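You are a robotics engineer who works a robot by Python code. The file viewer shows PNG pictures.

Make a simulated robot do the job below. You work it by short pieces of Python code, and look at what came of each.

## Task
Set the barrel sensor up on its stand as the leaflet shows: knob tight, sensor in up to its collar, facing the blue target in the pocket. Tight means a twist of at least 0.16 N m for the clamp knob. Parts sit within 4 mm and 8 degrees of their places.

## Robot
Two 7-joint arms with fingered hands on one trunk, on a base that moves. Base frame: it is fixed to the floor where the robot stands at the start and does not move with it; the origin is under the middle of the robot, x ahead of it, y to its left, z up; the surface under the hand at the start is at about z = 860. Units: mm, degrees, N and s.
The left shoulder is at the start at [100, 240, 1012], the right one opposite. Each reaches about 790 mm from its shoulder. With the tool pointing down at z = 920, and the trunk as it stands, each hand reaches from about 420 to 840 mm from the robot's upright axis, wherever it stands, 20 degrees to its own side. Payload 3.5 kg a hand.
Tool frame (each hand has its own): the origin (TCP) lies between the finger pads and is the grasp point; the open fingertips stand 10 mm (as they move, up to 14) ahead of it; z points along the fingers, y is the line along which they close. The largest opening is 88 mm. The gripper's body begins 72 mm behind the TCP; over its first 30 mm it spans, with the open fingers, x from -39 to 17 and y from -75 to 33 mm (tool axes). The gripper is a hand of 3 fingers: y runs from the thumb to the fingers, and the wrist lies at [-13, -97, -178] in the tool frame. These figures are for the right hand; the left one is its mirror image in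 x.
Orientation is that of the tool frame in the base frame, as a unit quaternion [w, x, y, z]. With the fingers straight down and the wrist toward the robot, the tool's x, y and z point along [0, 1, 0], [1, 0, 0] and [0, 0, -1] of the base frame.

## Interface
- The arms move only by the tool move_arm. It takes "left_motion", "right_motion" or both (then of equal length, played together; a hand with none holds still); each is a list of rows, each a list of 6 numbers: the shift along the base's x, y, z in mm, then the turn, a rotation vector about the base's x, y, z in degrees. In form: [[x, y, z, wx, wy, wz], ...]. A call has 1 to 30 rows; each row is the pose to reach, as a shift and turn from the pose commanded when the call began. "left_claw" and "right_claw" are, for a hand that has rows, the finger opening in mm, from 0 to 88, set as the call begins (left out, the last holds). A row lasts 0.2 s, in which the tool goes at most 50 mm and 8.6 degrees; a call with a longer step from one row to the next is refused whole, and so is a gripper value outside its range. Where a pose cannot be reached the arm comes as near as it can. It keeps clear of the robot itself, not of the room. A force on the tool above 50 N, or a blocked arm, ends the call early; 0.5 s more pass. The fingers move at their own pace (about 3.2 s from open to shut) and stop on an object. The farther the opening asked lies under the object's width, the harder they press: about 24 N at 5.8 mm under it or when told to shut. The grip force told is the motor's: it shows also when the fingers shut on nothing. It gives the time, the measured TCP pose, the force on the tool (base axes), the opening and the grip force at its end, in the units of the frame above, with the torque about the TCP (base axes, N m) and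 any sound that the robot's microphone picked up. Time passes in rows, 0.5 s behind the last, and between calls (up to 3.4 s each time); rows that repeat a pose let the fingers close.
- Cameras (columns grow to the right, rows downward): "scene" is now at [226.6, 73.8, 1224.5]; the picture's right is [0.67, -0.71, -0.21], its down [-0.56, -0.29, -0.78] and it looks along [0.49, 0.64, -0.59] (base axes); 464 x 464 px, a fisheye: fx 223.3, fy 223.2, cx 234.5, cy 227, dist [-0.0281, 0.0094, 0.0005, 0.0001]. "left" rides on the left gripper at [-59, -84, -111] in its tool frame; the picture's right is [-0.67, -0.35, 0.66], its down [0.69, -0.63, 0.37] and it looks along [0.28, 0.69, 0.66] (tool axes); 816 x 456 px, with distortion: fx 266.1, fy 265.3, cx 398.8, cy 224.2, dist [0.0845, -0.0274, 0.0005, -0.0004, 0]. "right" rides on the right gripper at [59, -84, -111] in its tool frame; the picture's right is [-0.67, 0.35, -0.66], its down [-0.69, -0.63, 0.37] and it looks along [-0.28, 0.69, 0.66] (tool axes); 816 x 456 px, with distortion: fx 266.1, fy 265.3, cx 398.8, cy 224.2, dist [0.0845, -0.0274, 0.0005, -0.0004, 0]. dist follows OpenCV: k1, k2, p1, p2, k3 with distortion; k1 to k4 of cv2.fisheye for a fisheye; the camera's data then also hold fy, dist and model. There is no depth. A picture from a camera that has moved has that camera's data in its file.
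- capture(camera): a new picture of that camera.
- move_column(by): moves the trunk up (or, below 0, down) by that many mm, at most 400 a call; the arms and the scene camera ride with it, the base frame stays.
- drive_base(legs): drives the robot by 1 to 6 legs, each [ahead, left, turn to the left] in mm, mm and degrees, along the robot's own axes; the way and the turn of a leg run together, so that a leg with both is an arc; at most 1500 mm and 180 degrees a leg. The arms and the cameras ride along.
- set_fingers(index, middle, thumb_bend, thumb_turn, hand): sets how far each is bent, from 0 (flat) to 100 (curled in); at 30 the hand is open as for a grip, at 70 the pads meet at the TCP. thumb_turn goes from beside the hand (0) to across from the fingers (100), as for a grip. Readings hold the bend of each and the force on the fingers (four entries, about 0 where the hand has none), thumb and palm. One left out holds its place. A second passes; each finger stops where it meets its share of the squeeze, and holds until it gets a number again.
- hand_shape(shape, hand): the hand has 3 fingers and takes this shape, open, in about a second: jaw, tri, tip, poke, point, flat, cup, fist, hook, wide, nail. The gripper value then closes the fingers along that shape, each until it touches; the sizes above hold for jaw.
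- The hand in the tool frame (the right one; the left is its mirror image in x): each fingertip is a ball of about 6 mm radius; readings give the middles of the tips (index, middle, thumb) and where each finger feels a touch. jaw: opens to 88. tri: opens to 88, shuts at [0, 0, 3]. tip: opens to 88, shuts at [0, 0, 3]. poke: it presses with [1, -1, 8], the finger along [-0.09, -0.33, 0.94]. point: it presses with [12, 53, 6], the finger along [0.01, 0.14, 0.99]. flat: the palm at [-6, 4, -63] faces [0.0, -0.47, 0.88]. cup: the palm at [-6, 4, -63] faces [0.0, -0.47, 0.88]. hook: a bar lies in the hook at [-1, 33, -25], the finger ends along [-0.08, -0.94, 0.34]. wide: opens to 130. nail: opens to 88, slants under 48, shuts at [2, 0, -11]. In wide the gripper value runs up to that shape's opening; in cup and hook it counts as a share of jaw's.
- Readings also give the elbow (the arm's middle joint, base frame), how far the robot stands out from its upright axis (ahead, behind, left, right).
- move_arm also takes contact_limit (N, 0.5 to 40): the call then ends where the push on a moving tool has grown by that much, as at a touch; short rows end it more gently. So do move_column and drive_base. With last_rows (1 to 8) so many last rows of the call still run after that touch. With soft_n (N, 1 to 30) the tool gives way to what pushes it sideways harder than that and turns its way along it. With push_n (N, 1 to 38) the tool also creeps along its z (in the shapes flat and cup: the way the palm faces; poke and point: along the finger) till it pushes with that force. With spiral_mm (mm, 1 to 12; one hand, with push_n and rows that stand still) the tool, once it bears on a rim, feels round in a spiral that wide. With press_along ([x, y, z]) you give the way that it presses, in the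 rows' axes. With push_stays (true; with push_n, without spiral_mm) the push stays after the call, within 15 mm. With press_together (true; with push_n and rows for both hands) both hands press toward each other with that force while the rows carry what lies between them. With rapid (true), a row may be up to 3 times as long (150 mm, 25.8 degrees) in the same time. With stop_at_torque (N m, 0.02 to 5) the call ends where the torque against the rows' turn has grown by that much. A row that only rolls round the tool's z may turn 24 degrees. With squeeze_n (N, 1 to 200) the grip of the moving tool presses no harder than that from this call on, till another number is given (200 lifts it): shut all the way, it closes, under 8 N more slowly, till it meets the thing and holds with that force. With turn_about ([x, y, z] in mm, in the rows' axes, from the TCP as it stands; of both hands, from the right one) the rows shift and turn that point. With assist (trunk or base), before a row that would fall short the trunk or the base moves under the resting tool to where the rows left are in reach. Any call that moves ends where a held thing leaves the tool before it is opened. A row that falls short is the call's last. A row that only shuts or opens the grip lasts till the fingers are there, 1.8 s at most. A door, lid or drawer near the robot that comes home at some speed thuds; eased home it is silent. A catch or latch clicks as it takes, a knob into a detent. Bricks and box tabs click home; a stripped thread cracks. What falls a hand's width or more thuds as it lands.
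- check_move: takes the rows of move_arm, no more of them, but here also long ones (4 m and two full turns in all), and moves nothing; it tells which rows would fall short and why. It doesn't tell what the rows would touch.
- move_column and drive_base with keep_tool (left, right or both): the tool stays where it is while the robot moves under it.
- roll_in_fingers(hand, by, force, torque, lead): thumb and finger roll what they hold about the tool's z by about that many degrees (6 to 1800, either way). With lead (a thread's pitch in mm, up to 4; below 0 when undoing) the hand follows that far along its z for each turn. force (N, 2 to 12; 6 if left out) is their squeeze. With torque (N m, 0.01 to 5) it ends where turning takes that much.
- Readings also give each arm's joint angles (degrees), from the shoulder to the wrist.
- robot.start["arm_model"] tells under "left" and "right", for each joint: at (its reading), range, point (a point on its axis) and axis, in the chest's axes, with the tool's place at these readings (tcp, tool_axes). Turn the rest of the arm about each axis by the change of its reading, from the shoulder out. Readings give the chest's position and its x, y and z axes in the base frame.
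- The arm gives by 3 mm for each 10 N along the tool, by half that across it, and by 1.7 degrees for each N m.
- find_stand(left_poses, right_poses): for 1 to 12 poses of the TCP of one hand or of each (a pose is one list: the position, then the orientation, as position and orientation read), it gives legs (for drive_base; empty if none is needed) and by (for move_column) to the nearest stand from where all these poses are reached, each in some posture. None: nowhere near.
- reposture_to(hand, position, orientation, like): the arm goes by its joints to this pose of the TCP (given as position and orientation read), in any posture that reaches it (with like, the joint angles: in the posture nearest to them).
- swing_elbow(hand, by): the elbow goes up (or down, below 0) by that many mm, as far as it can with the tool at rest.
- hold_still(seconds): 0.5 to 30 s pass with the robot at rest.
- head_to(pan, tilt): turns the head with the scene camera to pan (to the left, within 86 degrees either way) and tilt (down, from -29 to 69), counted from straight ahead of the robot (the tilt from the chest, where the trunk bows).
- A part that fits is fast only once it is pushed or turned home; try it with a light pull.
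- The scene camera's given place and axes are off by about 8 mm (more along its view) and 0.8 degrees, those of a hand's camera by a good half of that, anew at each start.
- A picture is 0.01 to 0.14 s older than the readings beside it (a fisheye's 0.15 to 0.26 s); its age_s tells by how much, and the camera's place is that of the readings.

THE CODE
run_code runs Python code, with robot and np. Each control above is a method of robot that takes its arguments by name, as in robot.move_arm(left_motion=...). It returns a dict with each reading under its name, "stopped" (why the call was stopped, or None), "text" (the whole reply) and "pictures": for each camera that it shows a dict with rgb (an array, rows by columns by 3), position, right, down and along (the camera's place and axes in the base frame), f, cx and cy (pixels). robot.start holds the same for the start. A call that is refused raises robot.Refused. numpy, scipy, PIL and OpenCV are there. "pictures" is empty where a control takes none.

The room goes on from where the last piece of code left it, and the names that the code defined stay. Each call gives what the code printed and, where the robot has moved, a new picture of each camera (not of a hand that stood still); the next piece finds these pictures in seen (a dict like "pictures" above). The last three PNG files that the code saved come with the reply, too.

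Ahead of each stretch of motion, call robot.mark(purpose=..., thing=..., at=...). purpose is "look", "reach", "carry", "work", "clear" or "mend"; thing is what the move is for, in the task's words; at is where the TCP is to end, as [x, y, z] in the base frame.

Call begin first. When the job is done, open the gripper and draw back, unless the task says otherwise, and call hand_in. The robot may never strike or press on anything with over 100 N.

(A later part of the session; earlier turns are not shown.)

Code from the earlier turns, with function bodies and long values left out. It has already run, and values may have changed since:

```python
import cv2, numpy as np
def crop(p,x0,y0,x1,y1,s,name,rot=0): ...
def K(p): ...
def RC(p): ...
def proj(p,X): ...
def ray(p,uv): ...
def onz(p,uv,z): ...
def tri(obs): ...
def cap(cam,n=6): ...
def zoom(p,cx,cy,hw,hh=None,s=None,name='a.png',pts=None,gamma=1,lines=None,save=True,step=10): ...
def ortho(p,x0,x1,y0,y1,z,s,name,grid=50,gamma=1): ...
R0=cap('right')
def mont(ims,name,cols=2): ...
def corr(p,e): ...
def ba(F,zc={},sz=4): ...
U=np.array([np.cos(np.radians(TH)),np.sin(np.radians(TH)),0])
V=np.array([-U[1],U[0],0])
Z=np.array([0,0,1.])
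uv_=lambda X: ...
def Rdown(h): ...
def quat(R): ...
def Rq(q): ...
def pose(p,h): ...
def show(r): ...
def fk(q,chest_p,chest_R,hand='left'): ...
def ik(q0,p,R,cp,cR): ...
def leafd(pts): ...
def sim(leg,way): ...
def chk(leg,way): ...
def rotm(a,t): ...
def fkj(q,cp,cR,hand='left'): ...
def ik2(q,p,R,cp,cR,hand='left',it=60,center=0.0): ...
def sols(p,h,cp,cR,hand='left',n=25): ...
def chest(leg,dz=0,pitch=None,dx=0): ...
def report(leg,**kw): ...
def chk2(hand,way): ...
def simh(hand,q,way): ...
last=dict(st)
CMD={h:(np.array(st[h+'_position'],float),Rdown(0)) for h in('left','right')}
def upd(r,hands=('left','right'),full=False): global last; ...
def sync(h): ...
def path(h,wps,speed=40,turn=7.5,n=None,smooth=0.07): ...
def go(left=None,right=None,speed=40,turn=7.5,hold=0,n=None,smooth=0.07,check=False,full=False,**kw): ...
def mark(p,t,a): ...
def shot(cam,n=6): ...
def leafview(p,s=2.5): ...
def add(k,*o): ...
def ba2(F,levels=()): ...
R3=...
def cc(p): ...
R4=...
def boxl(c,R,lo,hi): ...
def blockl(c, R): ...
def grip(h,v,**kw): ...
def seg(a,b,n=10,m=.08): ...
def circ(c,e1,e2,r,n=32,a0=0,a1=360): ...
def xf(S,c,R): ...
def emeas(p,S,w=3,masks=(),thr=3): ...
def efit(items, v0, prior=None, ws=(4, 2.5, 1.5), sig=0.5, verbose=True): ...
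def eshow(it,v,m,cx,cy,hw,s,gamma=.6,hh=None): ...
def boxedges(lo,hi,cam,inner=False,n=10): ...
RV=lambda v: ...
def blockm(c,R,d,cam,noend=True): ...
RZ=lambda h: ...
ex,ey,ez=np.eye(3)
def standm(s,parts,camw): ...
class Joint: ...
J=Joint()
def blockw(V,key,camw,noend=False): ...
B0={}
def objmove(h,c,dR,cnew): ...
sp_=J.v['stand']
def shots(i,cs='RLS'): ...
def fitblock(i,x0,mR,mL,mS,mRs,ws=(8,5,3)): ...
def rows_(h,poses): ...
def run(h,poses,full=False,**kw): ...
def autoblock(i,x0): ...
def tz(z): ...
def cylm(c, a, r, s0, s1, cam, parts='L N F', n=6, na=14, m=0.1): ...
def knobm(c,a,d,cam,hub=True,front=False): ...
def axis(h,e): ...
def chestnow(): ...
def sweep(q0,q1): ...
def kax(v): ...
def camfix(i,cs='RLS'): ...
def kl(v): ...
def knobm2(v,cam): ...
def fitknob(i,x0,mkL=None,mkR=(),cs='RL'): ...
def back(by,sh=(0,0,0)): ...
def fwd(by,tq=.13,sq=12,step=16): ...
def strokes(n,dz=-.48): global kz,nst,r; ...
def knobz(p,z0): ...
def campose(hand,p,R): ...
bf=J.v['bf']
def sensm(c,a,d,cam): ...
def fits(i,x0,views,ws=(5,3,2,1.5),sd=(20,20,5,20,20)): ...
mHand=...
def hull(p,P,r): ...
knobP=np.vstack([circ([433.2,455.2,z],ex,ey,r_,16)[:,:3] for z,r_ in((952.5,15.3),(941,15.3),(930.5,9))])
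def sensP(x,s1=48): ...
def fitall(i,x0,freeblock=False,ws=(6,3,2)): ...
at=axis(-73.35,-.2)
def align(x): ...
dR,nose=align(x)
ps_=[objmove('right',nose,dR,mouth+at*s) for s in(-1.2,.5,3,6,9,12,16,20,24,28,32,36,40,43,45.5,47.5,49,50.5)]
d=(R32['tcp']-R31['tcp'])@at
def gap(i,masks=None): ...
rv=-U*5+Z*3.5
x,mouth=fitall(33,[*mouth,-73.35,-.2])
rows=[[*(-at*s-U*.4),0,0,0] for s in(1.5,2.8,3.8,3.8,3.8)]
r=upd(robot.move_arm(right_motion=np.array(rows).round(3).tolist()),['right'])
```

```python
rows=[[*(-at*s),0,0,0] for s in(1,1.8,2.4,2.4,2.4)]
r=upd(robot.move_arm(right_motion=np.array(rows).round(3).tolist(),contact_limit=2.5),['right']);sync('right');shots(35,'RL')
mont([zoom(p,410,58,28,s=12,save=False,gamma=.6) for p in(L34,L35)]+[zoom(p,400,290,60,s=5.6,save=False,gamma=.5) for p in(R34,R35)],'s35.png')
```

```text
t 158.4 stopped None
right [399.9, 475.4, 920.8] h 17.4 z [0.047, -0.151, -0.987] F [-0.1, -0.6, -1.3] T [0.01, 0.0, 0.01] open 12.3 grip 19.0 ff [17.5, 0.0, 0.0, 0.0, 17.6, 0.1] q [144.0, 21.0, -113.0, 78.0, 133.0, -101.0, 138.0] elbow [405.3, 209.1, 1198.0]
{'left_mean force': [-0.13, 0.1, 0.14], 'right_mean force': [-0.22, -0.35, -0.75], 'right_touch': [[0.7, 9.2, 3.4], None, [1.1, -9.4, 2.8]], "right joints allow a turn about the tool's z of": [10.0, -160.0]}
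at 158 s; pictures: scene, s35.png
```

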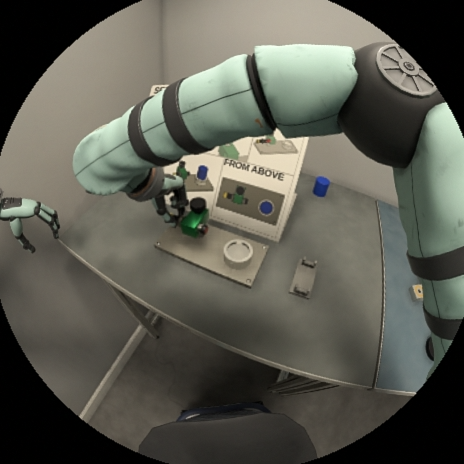

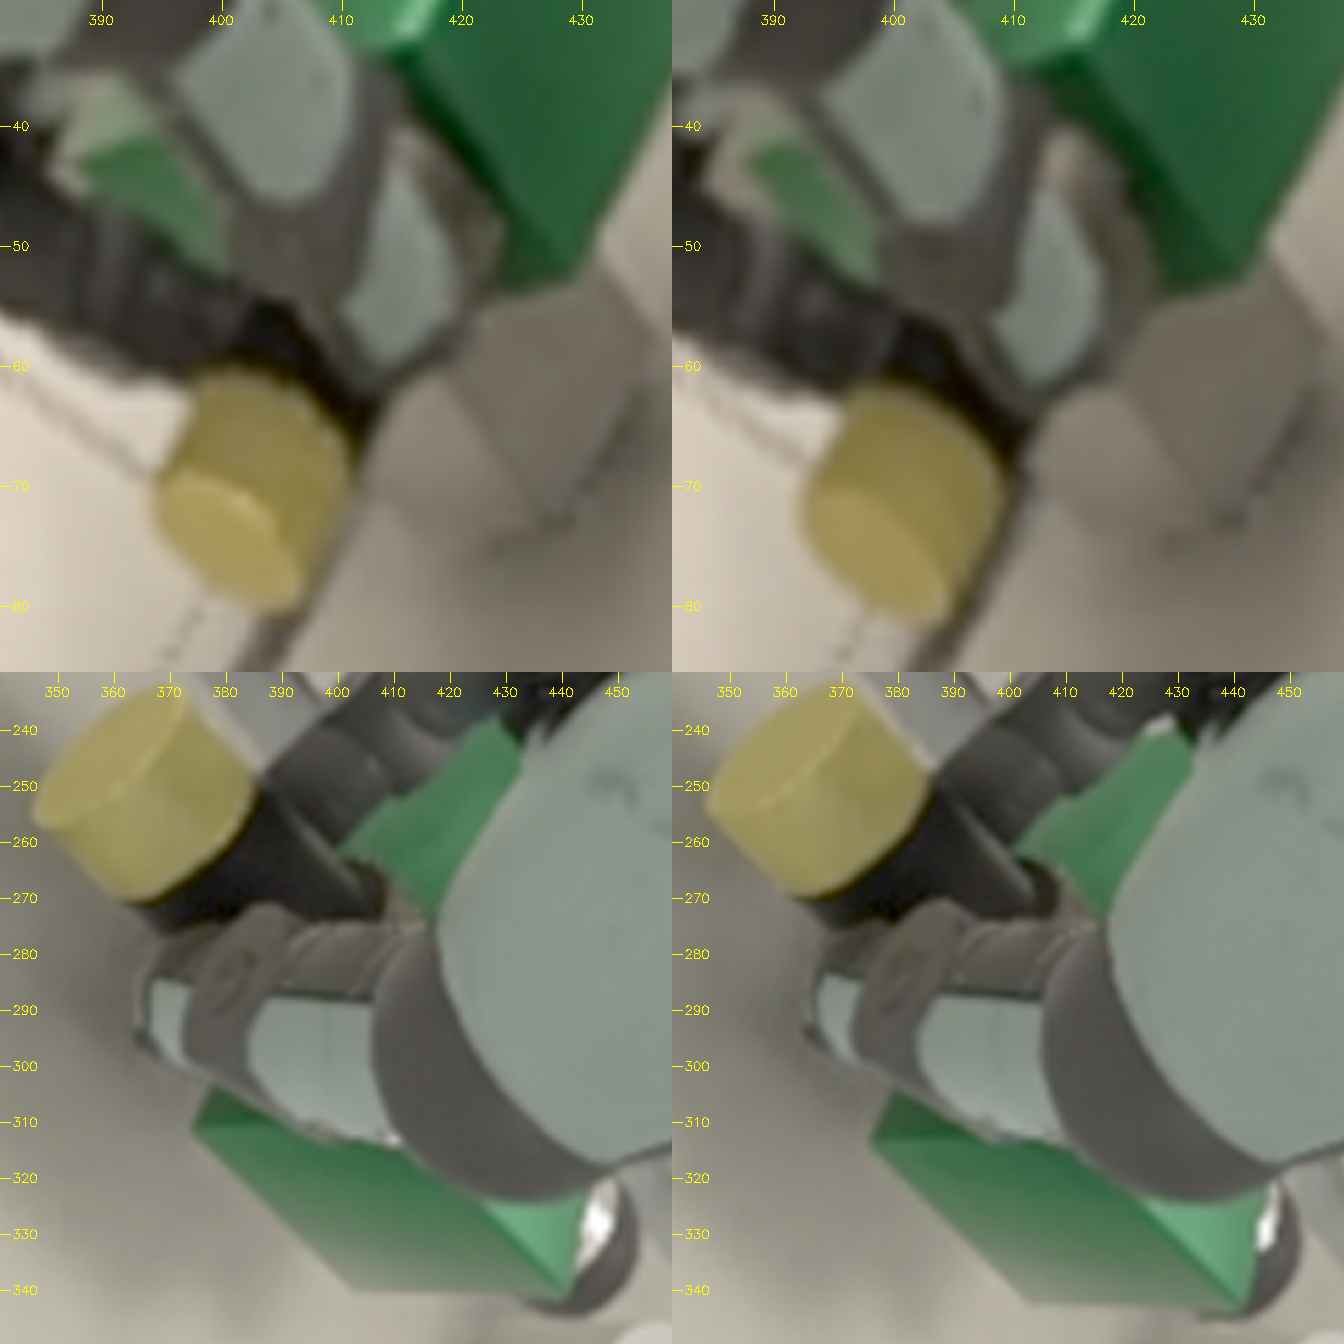

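```python
rows=[[*(at*s),*(-U*min(s,4)*.5)] for s in(1.5,3,4.5,5.7,6.7,7.5,8.3,8.3,8.3)]
r=upd(robot.move_arm(right_motion=np.array(rows).round(3).tolist(),turn_about=[0,0,-3],contact_limit=14),['right']);sync('right');shots(36)
mont([zoom(p,410,58,28,s=12,save=False,gamma=.6) for p in(L33,L36)]+[zoom(p,400,290,60,s=5.6,save=False,gamma=.5) for p in(R33,R36)],'s36.png')
```

```text
t 160.4 stopped None
right [399.1, 471.9, 921.0] h 18.1 z [0.057, -0.172, -0.983] F [-4.4, 7.6, -0.2] T [0.03, 0.05, 0.07] open 12.4 grip 19.1 ff [17.3, 0.0, 0.0, 0.1, 18.5, 0.1] q [144.0, 21.0, -113.0, 79.0, 133.0, -101.0, 137.0] elbow [408.1, 204.2, 1198.3]
{'left_mean force': [0.31, 0.2, -0.11], 'right_mean force': [-4.22, 6.99, 0.31], 'right_touch': [[0.9, 8.5, 2.6], None, [1.3, -9.5, 3.3]], "right joints allow a turn about the tool's z of": [20.0, -160.0]}
at 160 s; pictures: scene, right, s36.png
```

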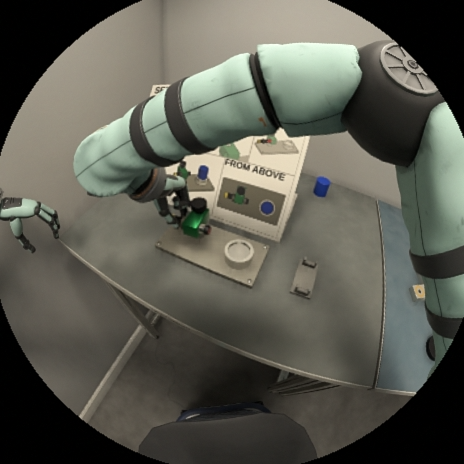

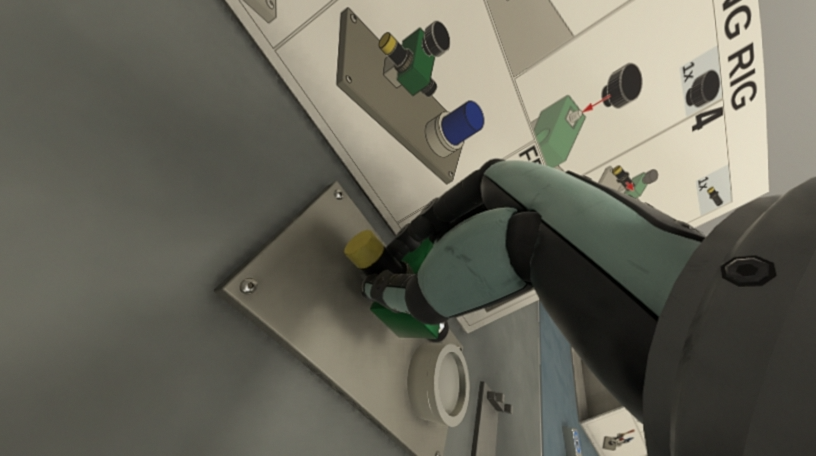

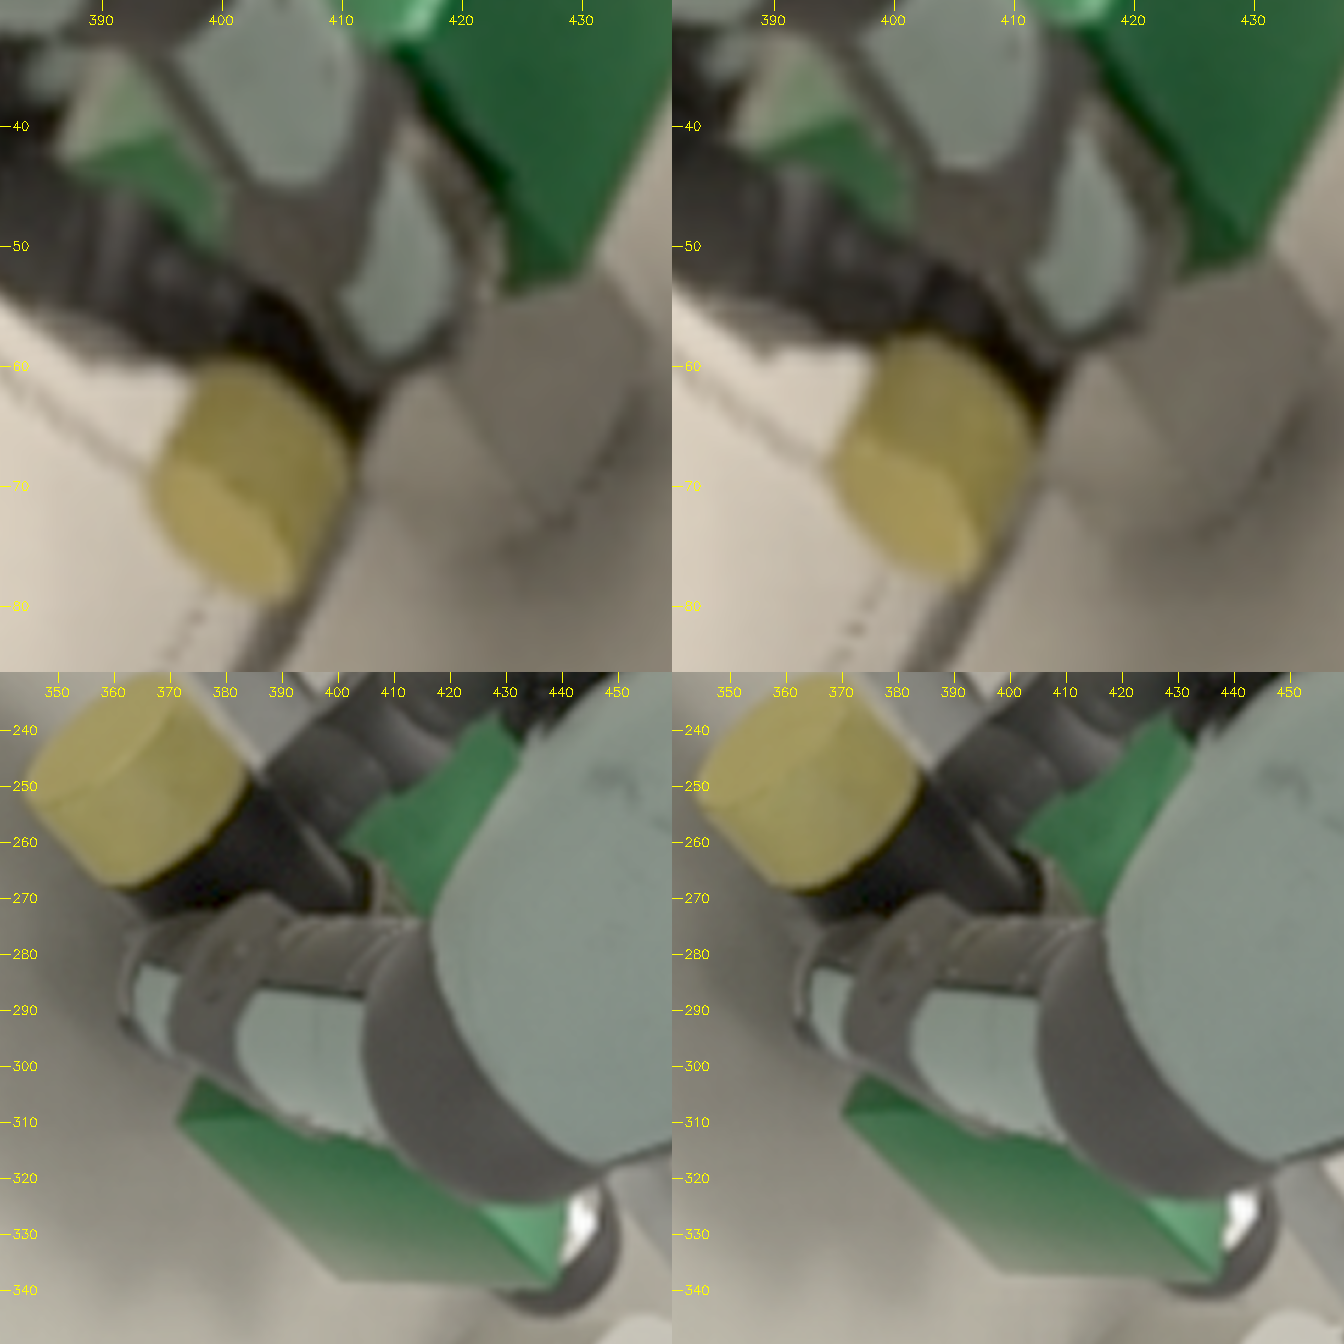

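```python
def gapfit(i,cs='RLS',hands=True,show=True):
    ps=[globals()[c+str(i)] for c in cs];d=J.v['sd'];kb='bb%d'%i;ks='g%d'%i
    B0[kb]=J.v['bf'].copy();J.var(kb,J.v['bf'],[.4,.4,.4,1,1,2]);J.var(ks,[0,0,0,0,0],[10,.25,.25,1.2,1.2])
    def sp(Vv):
        b=Vv[kb];Rb=RV(b[3:])@Rdown(106.8);g=Vv[ks];a=Rb@RV([g[3],0,g[4]])@[0,-1,0]
        return b[:3]+Rb@[Vv['bd'][5]+g[1],0,g[2]]-a*(Vv['bd'][2]+g[0]),a
    def rear(Vv,cam):
        c,a=sp(Vv);o=[cylm(c,a,d[8],-d[9],-d[7],cam,'L f0 f1'+(' b0' if (cam-c)@a<-50 else ''))]
        if not hands: o+=[cylm(c,a,d[4],-d[5],0,cam,'L f0 f1',3),cylm(c,a,d[6],-d[7],-d[5]-4,cam,'L')]
        return np.vstack(o)
    def front(Vv,cam):
        c,a=sp(Vv);return np.vstack([cylm(c,a,d[3],d[1],d[2],cam,'b1' if (cam-c)@a>50 else 'f1'),cylm(c,a,d[0],33,d[1],cam,'f1')])
    Rr=ps[0];tp=Rr['tcp']+np.array([[0,-14,3],[0,-28,-25],[0,14,3],[0,30,-25]])@Rr['R'].T
    for p in ps:
        J.need(p);q=J.pic(p)
        hm=mHand if p is Rr else ([hull(q,tp[:2],7 if p['cam']=='left' else 5),hull(q,tp[2:],5 if p['cam']=='left' else 3)] if hands else [])
        bl=hull(q,np.vstack(blockl(bf[:3],Rdown(106.8))),1.5);sm=hull(q,sensP(np.r_[mouth,-73.35,0],0),2);nm=hull(q,np.vstack([circ(mouth+at*s,U,ez,9.5,12)[:,:3] for s in(29,50)]),1.5)
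        J.edge('st%d'%i,p,lambda V,p=p:standm(V['stand'],'plate pocket',p['position']),hm+[bl,sm,nm,hull(q,knobP,1.5)])
        J.edge(kb,p,lambda V,p=p:blockw(V,kb,p['position'])[:-60],hm+[sm,hull(q,knobP,1.5)]+([nm] if p['position']@V<300 else []))
        if p['cam']!='scene' or not hands: J.edge(ks+'r',p,lambda V,p=p:rear(V,p['position']),hm+([bl] if p['position']@V<326 else []))
        if p['cam']!='left': J.edge(ks+'f',p,lambda V,p=p:front(V,p['position']),hm+([bl] if p['position']@V>300 else []))
    J.solve(ws=(3.5,2,1.3),free=[kb,ks]+['D'+p['name'] for p in ps],pts=False,tags=['st%d'%i,kb,ks+'r',ks+'f'])
    print(i,'block',J.v[kb],'gap',J.v[ks],J.sd[ks])
for i in(32,33,36): gapfit(i)
for i in(34,35): gapfit(i,'RL')
mont([J.show(R36,400,290,70,5),J.show(L36,412,50,35,10),J.show(S36,190,220,28,12)],'g36.png')
```

```text
cost 63.68902210922694 618
32 block [433.08 455.17 917.35   0.19  -0.33   0.05] gap [0.1  0.08 0.13 0.68 1.31] [0.21 0.14 0.17 0.57 0.44]
cost 61.68133107741946 602
33 block [433.13 455.37 917.24   0.08  -0.01   2.82] gap [ 0.17 -0.04  0.    0.54  1.58] [0.22 0.14 0.17 0.57 0.48]
cost 63.076301538016345 601
36 block [433.12 455.34 917.01   0.06   0.2    3.74] gap [ 0.04 -0.23  0.01  0.14  0.38] [0.23 0.15 0.17 0.57 0.47]
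cost 54.92683229649648 398
34 block [433.12 455.46 917.15  -0.18   0.41   2.01] gap [ 0.44 -0.16 -0.13  1.2  -0.33] [0.23 0.16 0.18 0.58 0.51]
cost 48.07250763128911 346
35 block [433.2  455.54 917.03  -0.14   0.53   1.56] gap [-1.64 -0.07  0.05 -0.45 -0.32] [0.29 0.19 0.21 0.62 0.52]
at 160 s; pictures: g36.png
```

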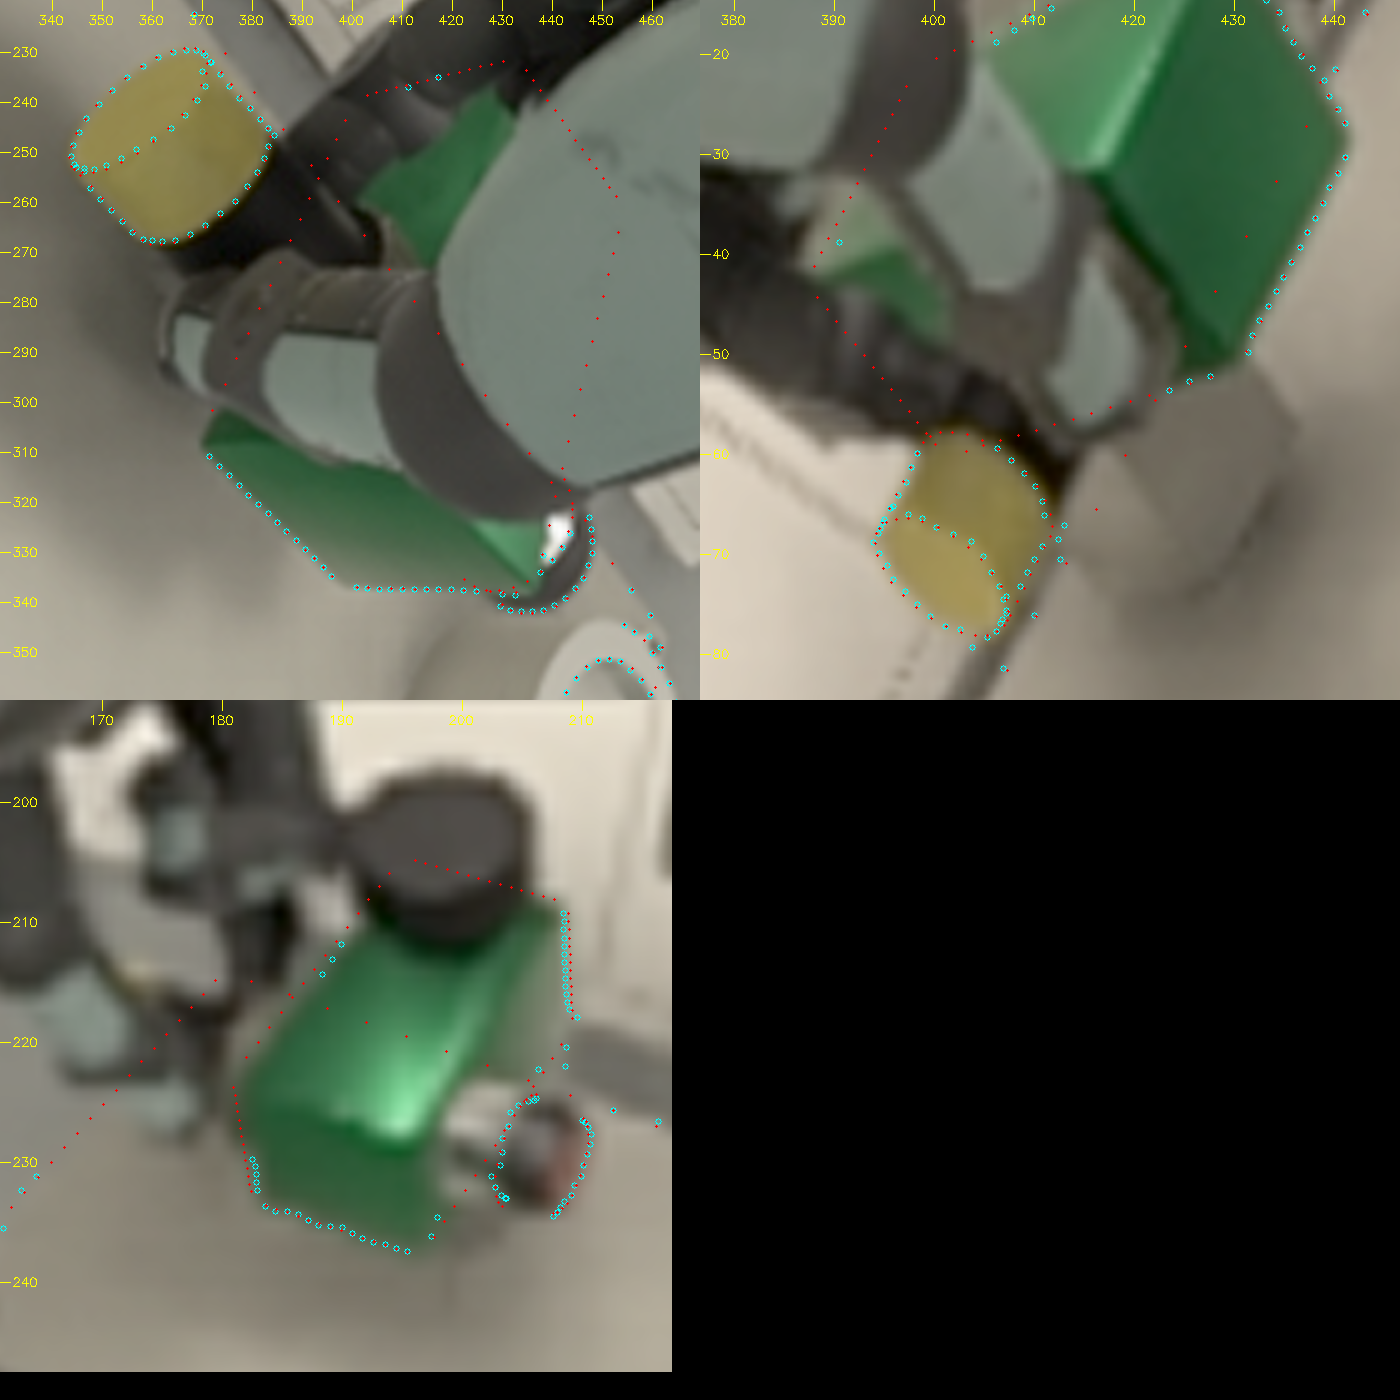

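```python
p_,R_=CMD['right'];up=p_+8*V+[0,0,72]
mark('clear','barrel sensor',up)
r=grip('right',42,squeeze_n=200);sync('right')
J.var('t0',[773,337,908,19.5,46])
def tgm(v,cam,a=ez): return cylm(v[:3],a,v[3],-v[4],0,cam,'L f0 b1 f1',8)
for p in(R3,R4,R0): J.edge('t0',p,lambda V,p=p:tgm(V['t0'],p['position']))
J.solve(ws=(8,5,3,1.5),free=['t0'],pts=False,tags=['t0']);t0=J.v['t0'];print(t0,J.sd)
shots(37)
mont([J.show(R4,332,148,66,5),zoom(corr(S37,J.v['Escene']),321,187,16,s=20,save=False,pts=[t0[:3]]),zoom(R37,400,290,66,s=5,save=False,gamma=.5)],'t0.png')
```

```text
t 162.5 stopped None
right [399.6, 471.4, 921.5] h 17.9 z [0.059, -0.179, -0.982] F [-1.1, 0.7, -0.2] T [-0.05, -0.02, 0.04] open 41.9 grip 0.1 ff [0.0, 2.5, 0.0, 0.1, 0.0, 0.1] q [144.0, 21.0, -113.0, 79.0, 134.0, -102.0, 137.0] elbow [405.4, 206.6, 1198.0]
{'left_mean force': [0.12, -0.07, 0.06], 'right_mean force': [-1.5, 2.02, -0.27], 'right_touch': [None, [-12.4, 29.2, -25.1], None], "right joints allow a turn about the tool's z of": [10.0, -160.0]}
[[0.5, 27.0, 3.3], [-8.8, -3.1, -35.2], [0.1, -28.2, 2.2]]
cost 30.607789927439875 174
[772.17 335.31 903.2   20.14  43.98] {'t0': array([0.3 , 0.32, 0.35, 0.08, 0.24])}
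at 163 s; pictures: scene, right, t0.png
```

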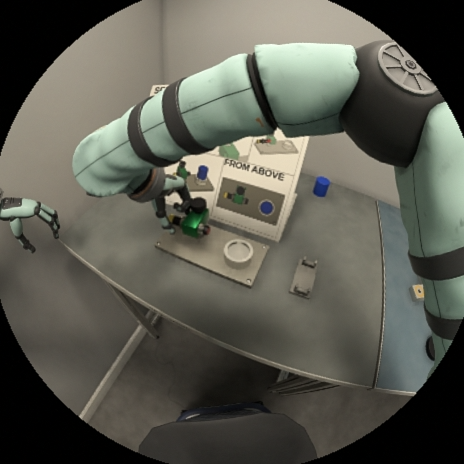

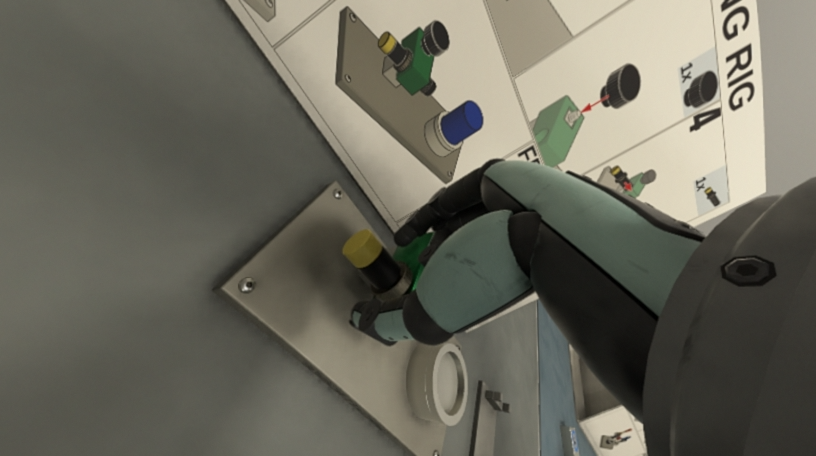

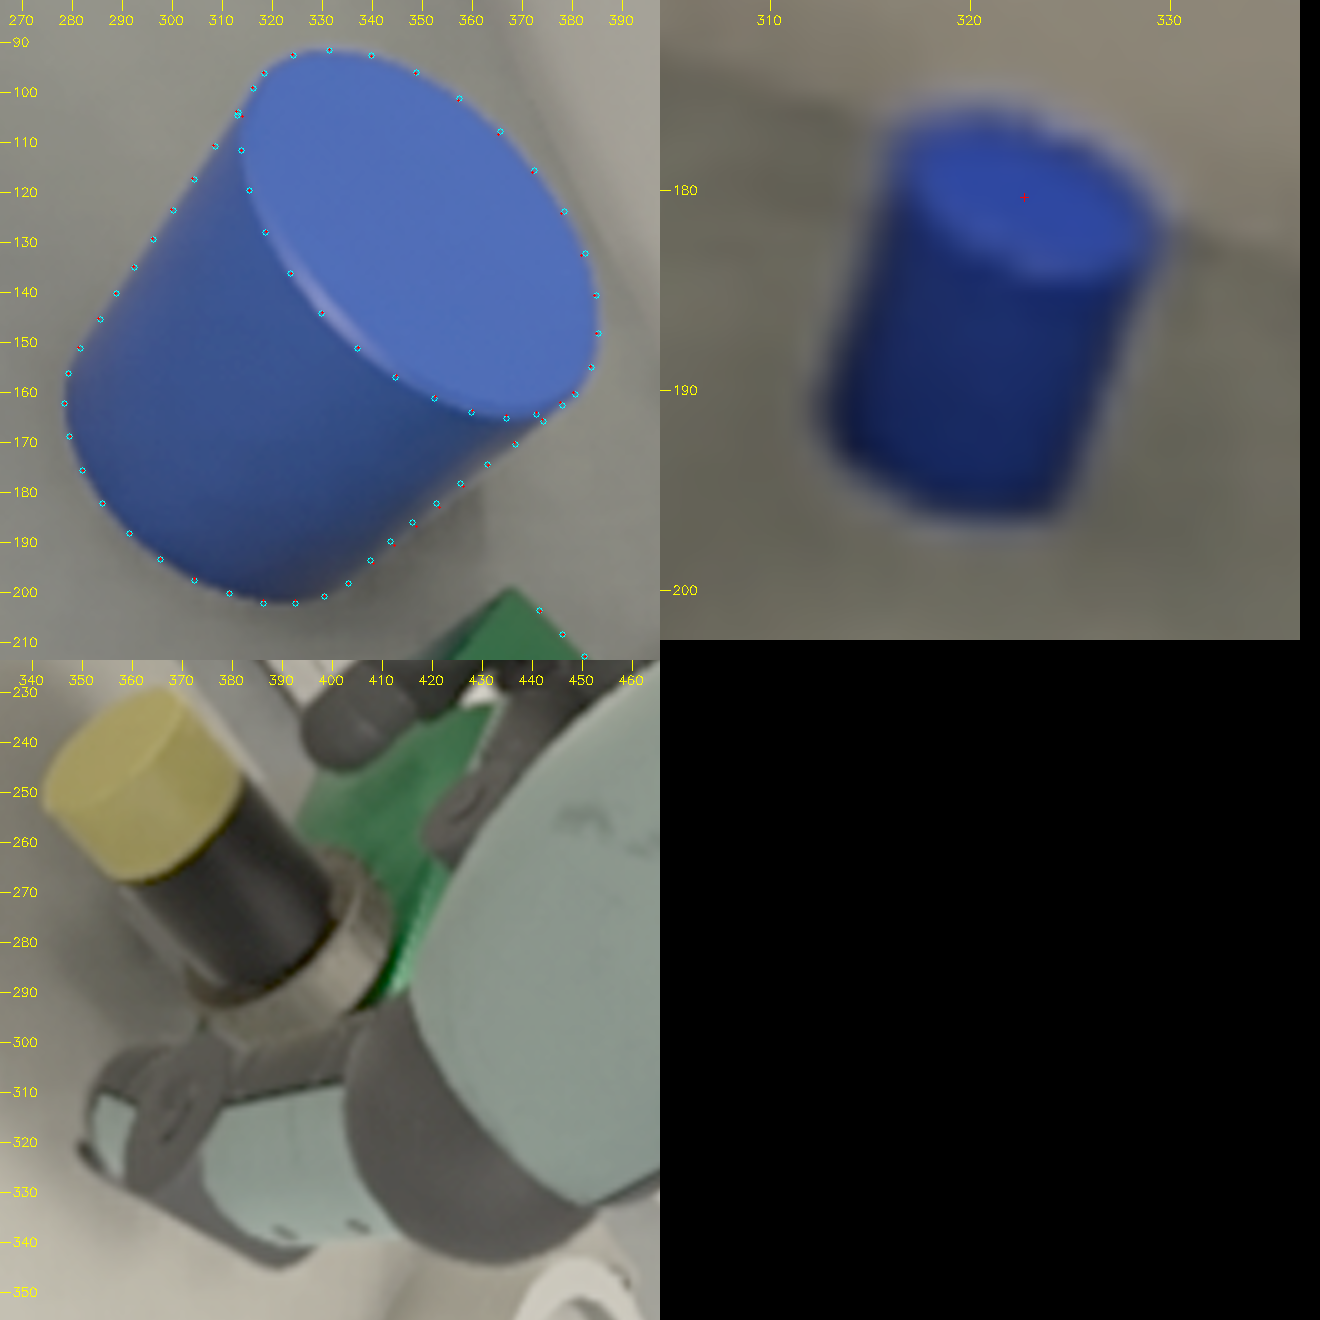

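```python
p_,R_=CMD['right'];B=lambda u,v,z:u*U+v*V+z*Z
hov=np.array([770.5,334.5,935.])
first=[(p_+5*V+[0,0,3],R_),(p_+8*V+[0,0,18],R_),(p_+9*V+[0,0,42],R_)]
sv=CMD['right'];CMD['right']=first[-1]
rest=path('right',[(p_+8*V+[0,0,92],R_),(B(540,60,1005),52),(B(750,60,965),62),(hov,62)],speed=36,smooth=.035)
CMD['right']=sv
ps_=first+[(first[-1][0]+a[:3],RV(a[3:])@R_) for a in rest]
print(len(ps_),[uv_(p).round().tolist() for p,_ in ps_[:8]])
t=robot.check_move(right_motion=rows_('right',ps_))['text'];print(t)
if t.startswith('every'):
    mark('reach','blue target',hov)
    r=run('right',ps_)
    if not r['stopped']:
        r=upd(robot.hand_shape(shape='jaw',hand='right'),['right']);shots(38)
        J.var('t38',t0,[20,20,3,.3,.5])
        mO=[[(320,370),(360,315),(410,280),(425,240),(400,215),(440,175),(520,170),(520,300),(345,392)]]
        J.edge('t38',R38,lambda V:tgm(V['t38'],R38['position']),mO)
        J.solve(ws=(8,5,3,1.5),free=['t38'],pts=False,tags=['t38']);print(J.v['t38'],J.sd)
        mont([J.show(R38,360,280,66,5),zoom(L38,410,50,35,s=10,save=False,gamma=.6),zoom(S38,190,220,28,s=12,save=False,gamma=.6)],'t38.png')
```

```text
23 [[518.0, 342.0, 924.0], [518.0, 345.0, 940.0], [518.0, 346.0, 964.0], [518.0, 345.0, 980.0], [519.0, 336.0, 1004.0], [521.0, 310.0, 1012.0], [523.0, 276.0, 1011.0], [526.0, 241.0, 1010.0]]
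every row is in reach
right fingertips at the last pose, as now bent (base frame): [[784.0, 357.0, 930.0], [777.0, 327.0, 968.0], [758.0, 309.0, 931.0]]
t 167.6 stopped None
right [772.1, 332.5, 932.7] h 61.6 z [-0.004, -0.001, -1.0] F [0.8, -0.6, -0.2] T [0.01, 0.01, 0.0] open 41.9 grip 0.1 ff [0.1, 0.0, 0.1, 0.1, 0.0, 0.0] q [118.0, 77.0, -100.0, 72.0, 122.0, -58.0, 22.0] elbow [599.4, -18.5, 1127.3]
{"right joints allow a turn about the tool's z of": [110.0, -50.0]}
t 168.5 stopped None
right [772.0, 333.0, 932.8] h 61.6 z [-0.004, 0.001, -1.0] F [0.6, 0.0, -0.4] T [-0.03, 0.0, -0.04] open 80.0 grip 0.1 ff [0.1, 0.0, 0.0, 0.1, 0.0, 0.0] q [118.0, 77.0, -100.0, 72.0, 122.0, -58.0, 22.0] elbow [599.4, -18.5, 1127.3]
cost 2.958049578059451 60
[771.85 333.56 903.16  20.23  43.86] {'t38': array([0.8 , 0.44, 1.34, 0.2 , 0.41])}
at 171 s; pictures: scene, right, t38.png
```

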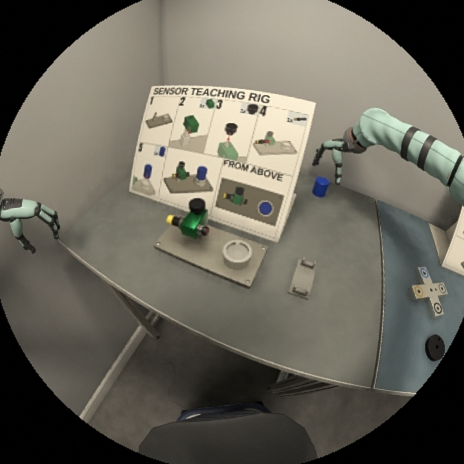

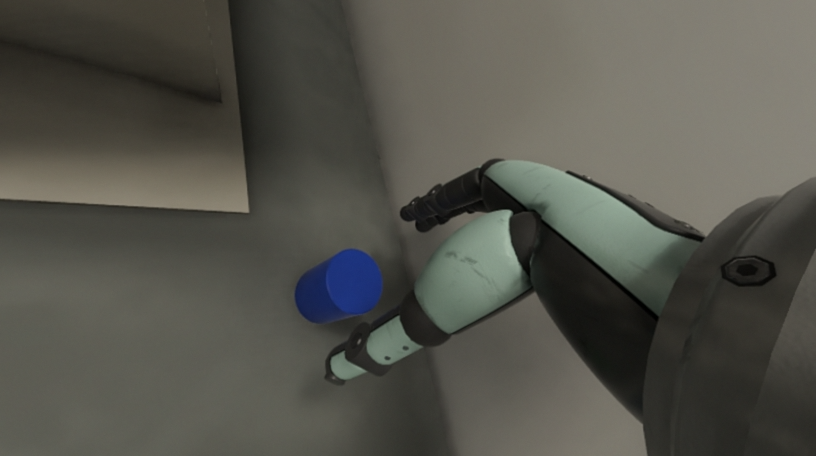

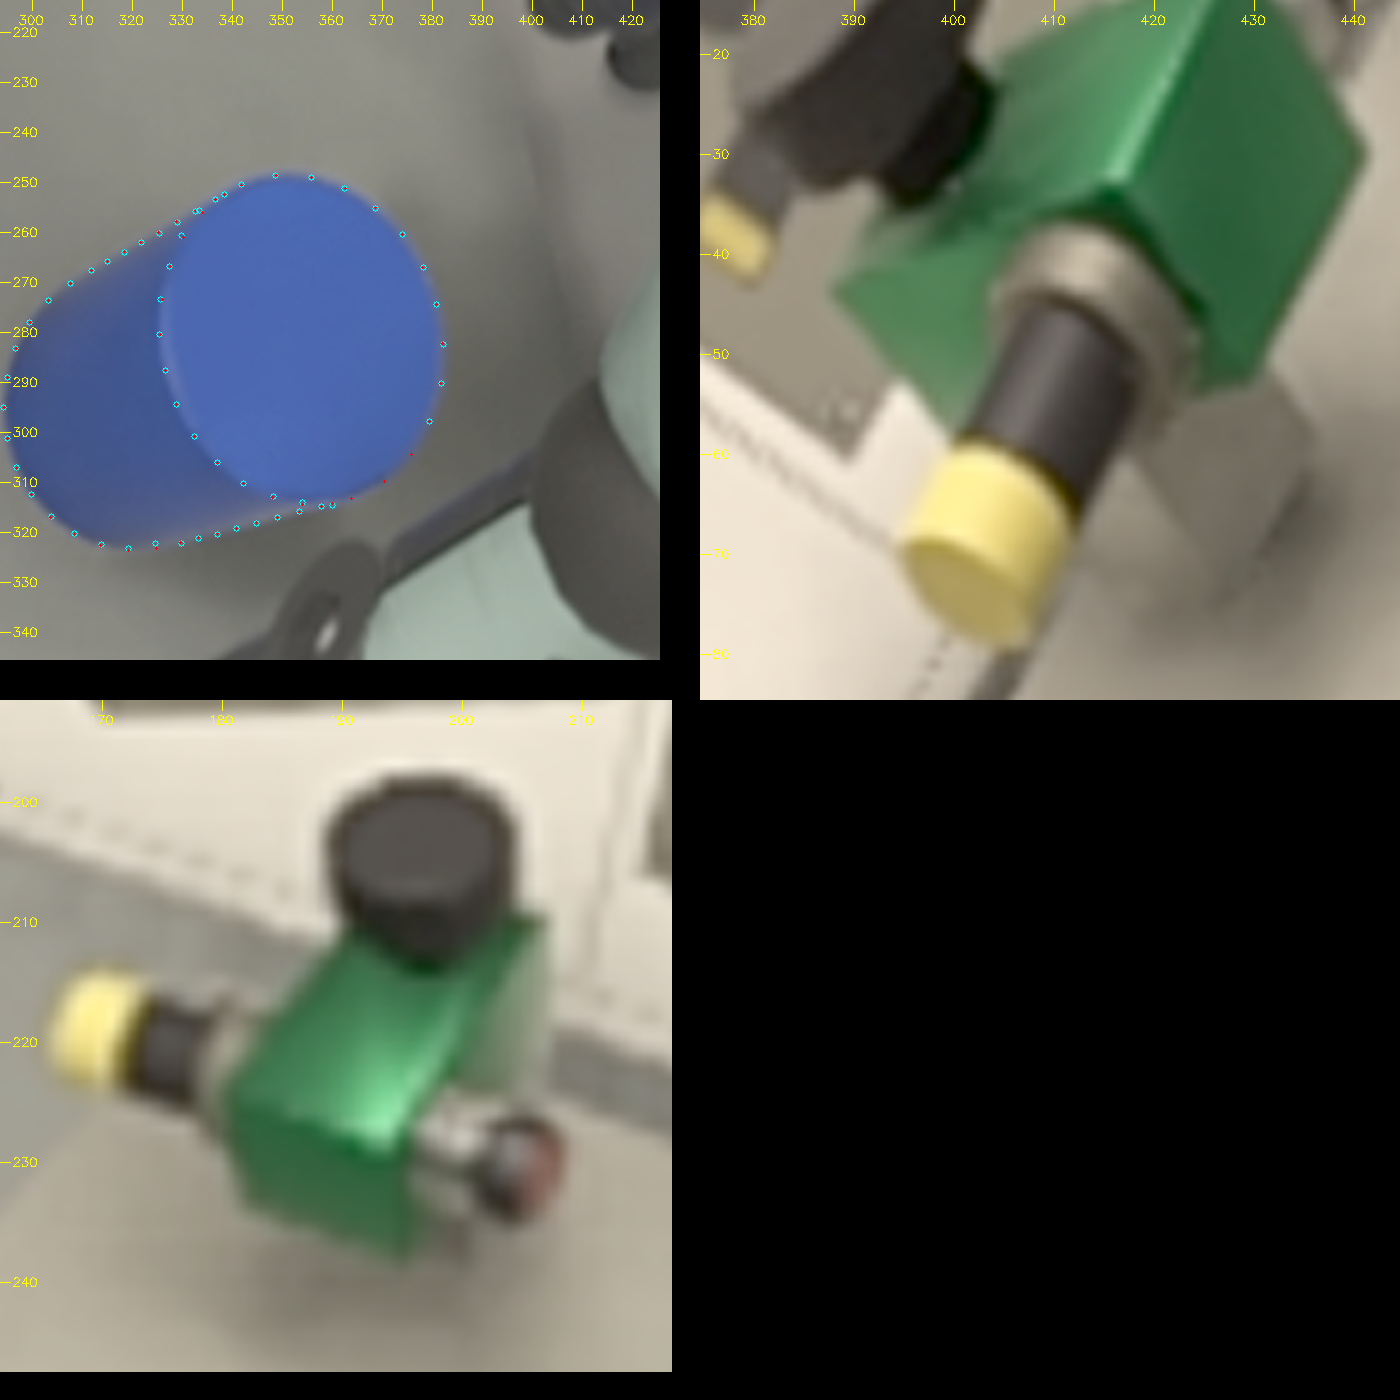

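```python
tg=np.array([771.9,334.2,893.5])-Rdown(62)@[-1.2,0,0]
mark('reach','blue target',tg)
off=CMD['right'][0]-np.array(last['right_position']);print(off)
r=go(right=[(tg+off*.6,62)],speed=16,right_claw=60)
if not r['stopped'] and max(r['right_finger forces'])<1:
    r=grip('right',0,squeeze_n=12);shots(39,'R')
    mC=[[(352,300),(366,284),(388,282),(412,284),(417,266),(440,240),(480,330),(400,336),(356,322)]]
    def fitt(i,x0,views,sd=(20,20,2,10,10)):
        k='t%d'%i;J.var(k,x0,sd)
        for p,mk_ in views: J.edge(k,p,lambda V,p=p:tgm(np.r_[V[k][:3],20.15,43.9],p['position'],kax(V[k])),mk_)
        J.solve(ws=(6,4,2,1.3),free=[k],pts=False,tags=[k]);p=views[0][0];x=J.v[k];print(k,x,J.sd[k],'in hand',p['R'].T@(x[:3]-p['tcp']),p['R'].T@kax(x));return x
    x=fitt(39,[771.9,334,903.2,0,0],[(R39,mC)])
    mont([J.show(R39,390,270,66,7)],'t39.png',1)
```

```text
[-1.5  1.5  2.2]
t 173.5 stopped None
right [770.4, 333.0, 892.1] h 61.6 z [-0.004, 0.001, -1.0] F [0.4, 0.4, 0.4] T [0.0, -0.02, 0.01] open 60.7 grip 0.0 ff [0.0, 0.0, 0.1, 0.0, 0.0, 0.0] q [114.0, 76.0, -103.0, 74.0, 119.0, -50.0, 22.0] elbow [601.1, -11.8, 1115.4]
{"right joints allow a turn about the tool's z of": [110.0, -50.0]}
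t 175.4 stopped None
right [769.9, 332.8, 892.1] h 61.6 z [-0.004, 0.001, -1.0] F [0.2, 0.6, -0.1] T [0.01, -0.03, -0.01] open 32.2 grip 9.4 ff [5.4, 3.1, 0.0, 0.0, 8.7, 0.0] q [115.0, 76.0, -103.0, 74.0, 119.0, -50.0, 22.0] elbow [599.6, -13.3, 1115.8]
{'left_mean force': [-0.1, -0.17, -0.07], 'right_mean force': [0.11, 0.15, 0.0], 'right_touch': [[4.2, 17.4, 3.1], [-8.2, 15.8, 3.6], [0.2, -22.1, 2.1]], "right joints allow a turn about the tool's z of": [110.0, -50.0]}
[[5.8, 21.7, 3.2], [-9.5, 20.3, 3.1], [-0.3, -25.3, 2.9]]
cost 2.2585702864486574 41
t39 [771.8  334.05 903.59  -0.19  -0.29] [0.34 0.33 0.52 0.38 0.26] in hand [ -1.03   1.99 -11.5 ] [ 0.01 -0.   -1.  ]
at 175 s; pictures: scene, right, t39.png
```

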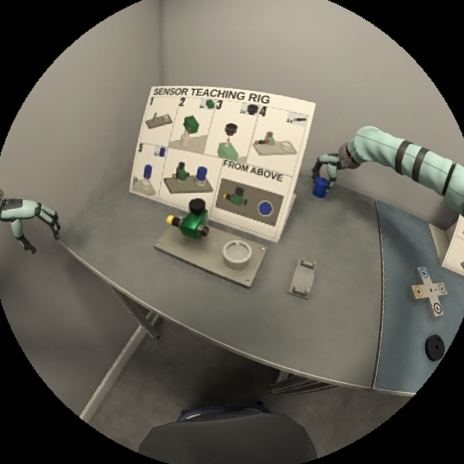

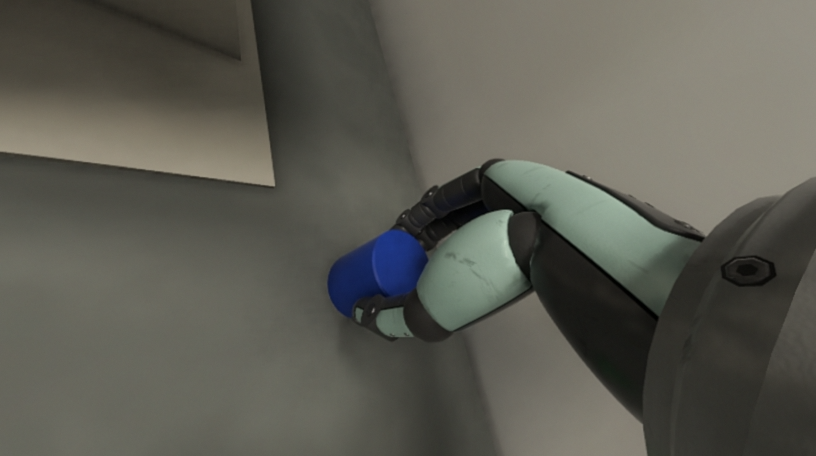

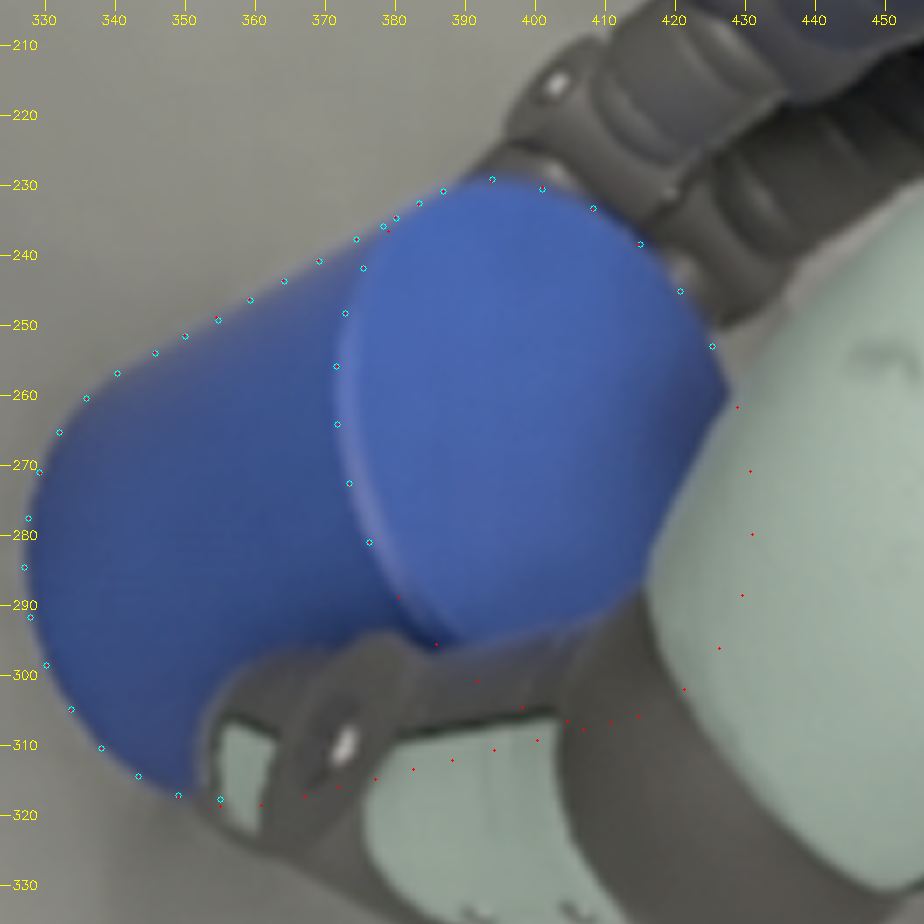

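```python
pk=sp_[:3]+RZ(sp_[3])@[sp_[12],sp_[13],sp_[16]];print(pk)
ht=66;tg=pk+[0,0,39]-Rdown(ht)@[-1,1,0]
mark('carry','blue target',tg-[0,0,15])
p_=CMD['right'][0]
w=[(p_+[0,0,55]-10*V,62),(B(740,60,970),62),(B(550,65,975),64),(tg+[0,0,28]-10*V,ht),(tg,ht)]
if go(right=w,speed=32,smooth=.04,check=True):
    r=go(right=w,speed=32,smooth=.04);shots(40)
    def tfit(i,x0):
        Rr,Ll,Ss=ps=[globals()[c+str(i)] for c in 'RLS'];x0=np.array(x0,float)
        TP=np.vstack([circ(x0[:3]-[0,0,s],ex,ey,21,16)[:,:3] for s in(0,44)])
        tp=Rr['tcp']+np.array([[0,-26,3],[0,-36,-25],[0,-45,-60]])@Rr['R'].T
        mH=[[(350,300),(366,284),(388,282),(412,284),(417,266),(392,222),(480,150),(816,170),(816,456),(640,456),(530,300),(440,345),(385,342),(352,324)]]
        for p in(Rr,Ss):
            q=corr(p,J.v['E'+p['cam']])
            mk_=(mH if p is Rr else [hull(q,tp,8)])+[hull(q,TP,3),hull(q,np.vstack(blockl(bf[:3],Rdown(106.8))+boxl(sp_[:3],RZ(16.8),(-12,-12,0),(12,12,30))+[knobP]),2),hull(q,sensP(np.r_[mouth,-73.35,0]),2)]
            J.edge('st%d'%i,p,lambda V,p=p:standm(V['stand'],'plate pocket',p['position']),mk_)
        J.solve(ws=(4,2,1.2),free=['D'+p['name'] for p in(Rr,Ss)],pts=False,tags=['st%d'%i]);print(J.v['D'+Rr['name']])
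        x=fitt(i,x0,[(Rr,mC),(Ss,[hull(J.pic(Ss),tp,6)])],sd=(20,20,5,10,10))
        bt=x[:3]-43.9*kax(x);print('bottom-pocket',bt-pk)
        mont([J.show(Rr,370,280,75,5),J.show(Ss,238,240,30,12)],'t%d.png'%i);return x,bt
    x,bt=tfit(40,[*(R40['tcp']+R40['R']@[-1,1.5,-11.5]),0,0])
```

```text
[434.47 356.46 897.26]
every row is in reach
right fingertips at the last pose, as now bent (base frame): [[437.0, 376.0, 931.0], [450.0, 369.0, 931.0], [423.0, 331.0, 932.0]]
t 180.2 stopped None
right [434.5, 354.8, 933.3] h 65.6 z [-0.004, -0.007, -1.0] F [0.4, -0.9, -1.1] T [0.0, -0.02, -0.02] open 31.0 grip 12.1 ff [7.9, 4.6, 0.1, 0.0, 11.7, 0.0] q [137.0, 66.0, -101.0, 127.0, 97.0, -72.0, 100.0] elbow [559.5, 33.6, 1192.9]
{'right_touch': [[3.5, 17.3, 2.9], [-7.3, 15.8, 3.4], [-0.5, -22.1, 3.0]], "right joints allow a turn about the tool's z of": [100.0, -110.0]}
cost 17.799282985256475 151
[-1.38  0.25 -0.93 -0.04 -0.14 -0.03]
cost 14.59445908053043 64
t40 [433.17 353.6  945.84   1.16   1.56] [0.41 0.43 0.66 0.45 0.3 ] in hand [  0.72  -1.75 -12.52] [-0.03 -0.02 -1.  ]
bottom-pocket [-2.49 -1.97  4.71]
at 180 s; pictures: scene, right, t40.png
```

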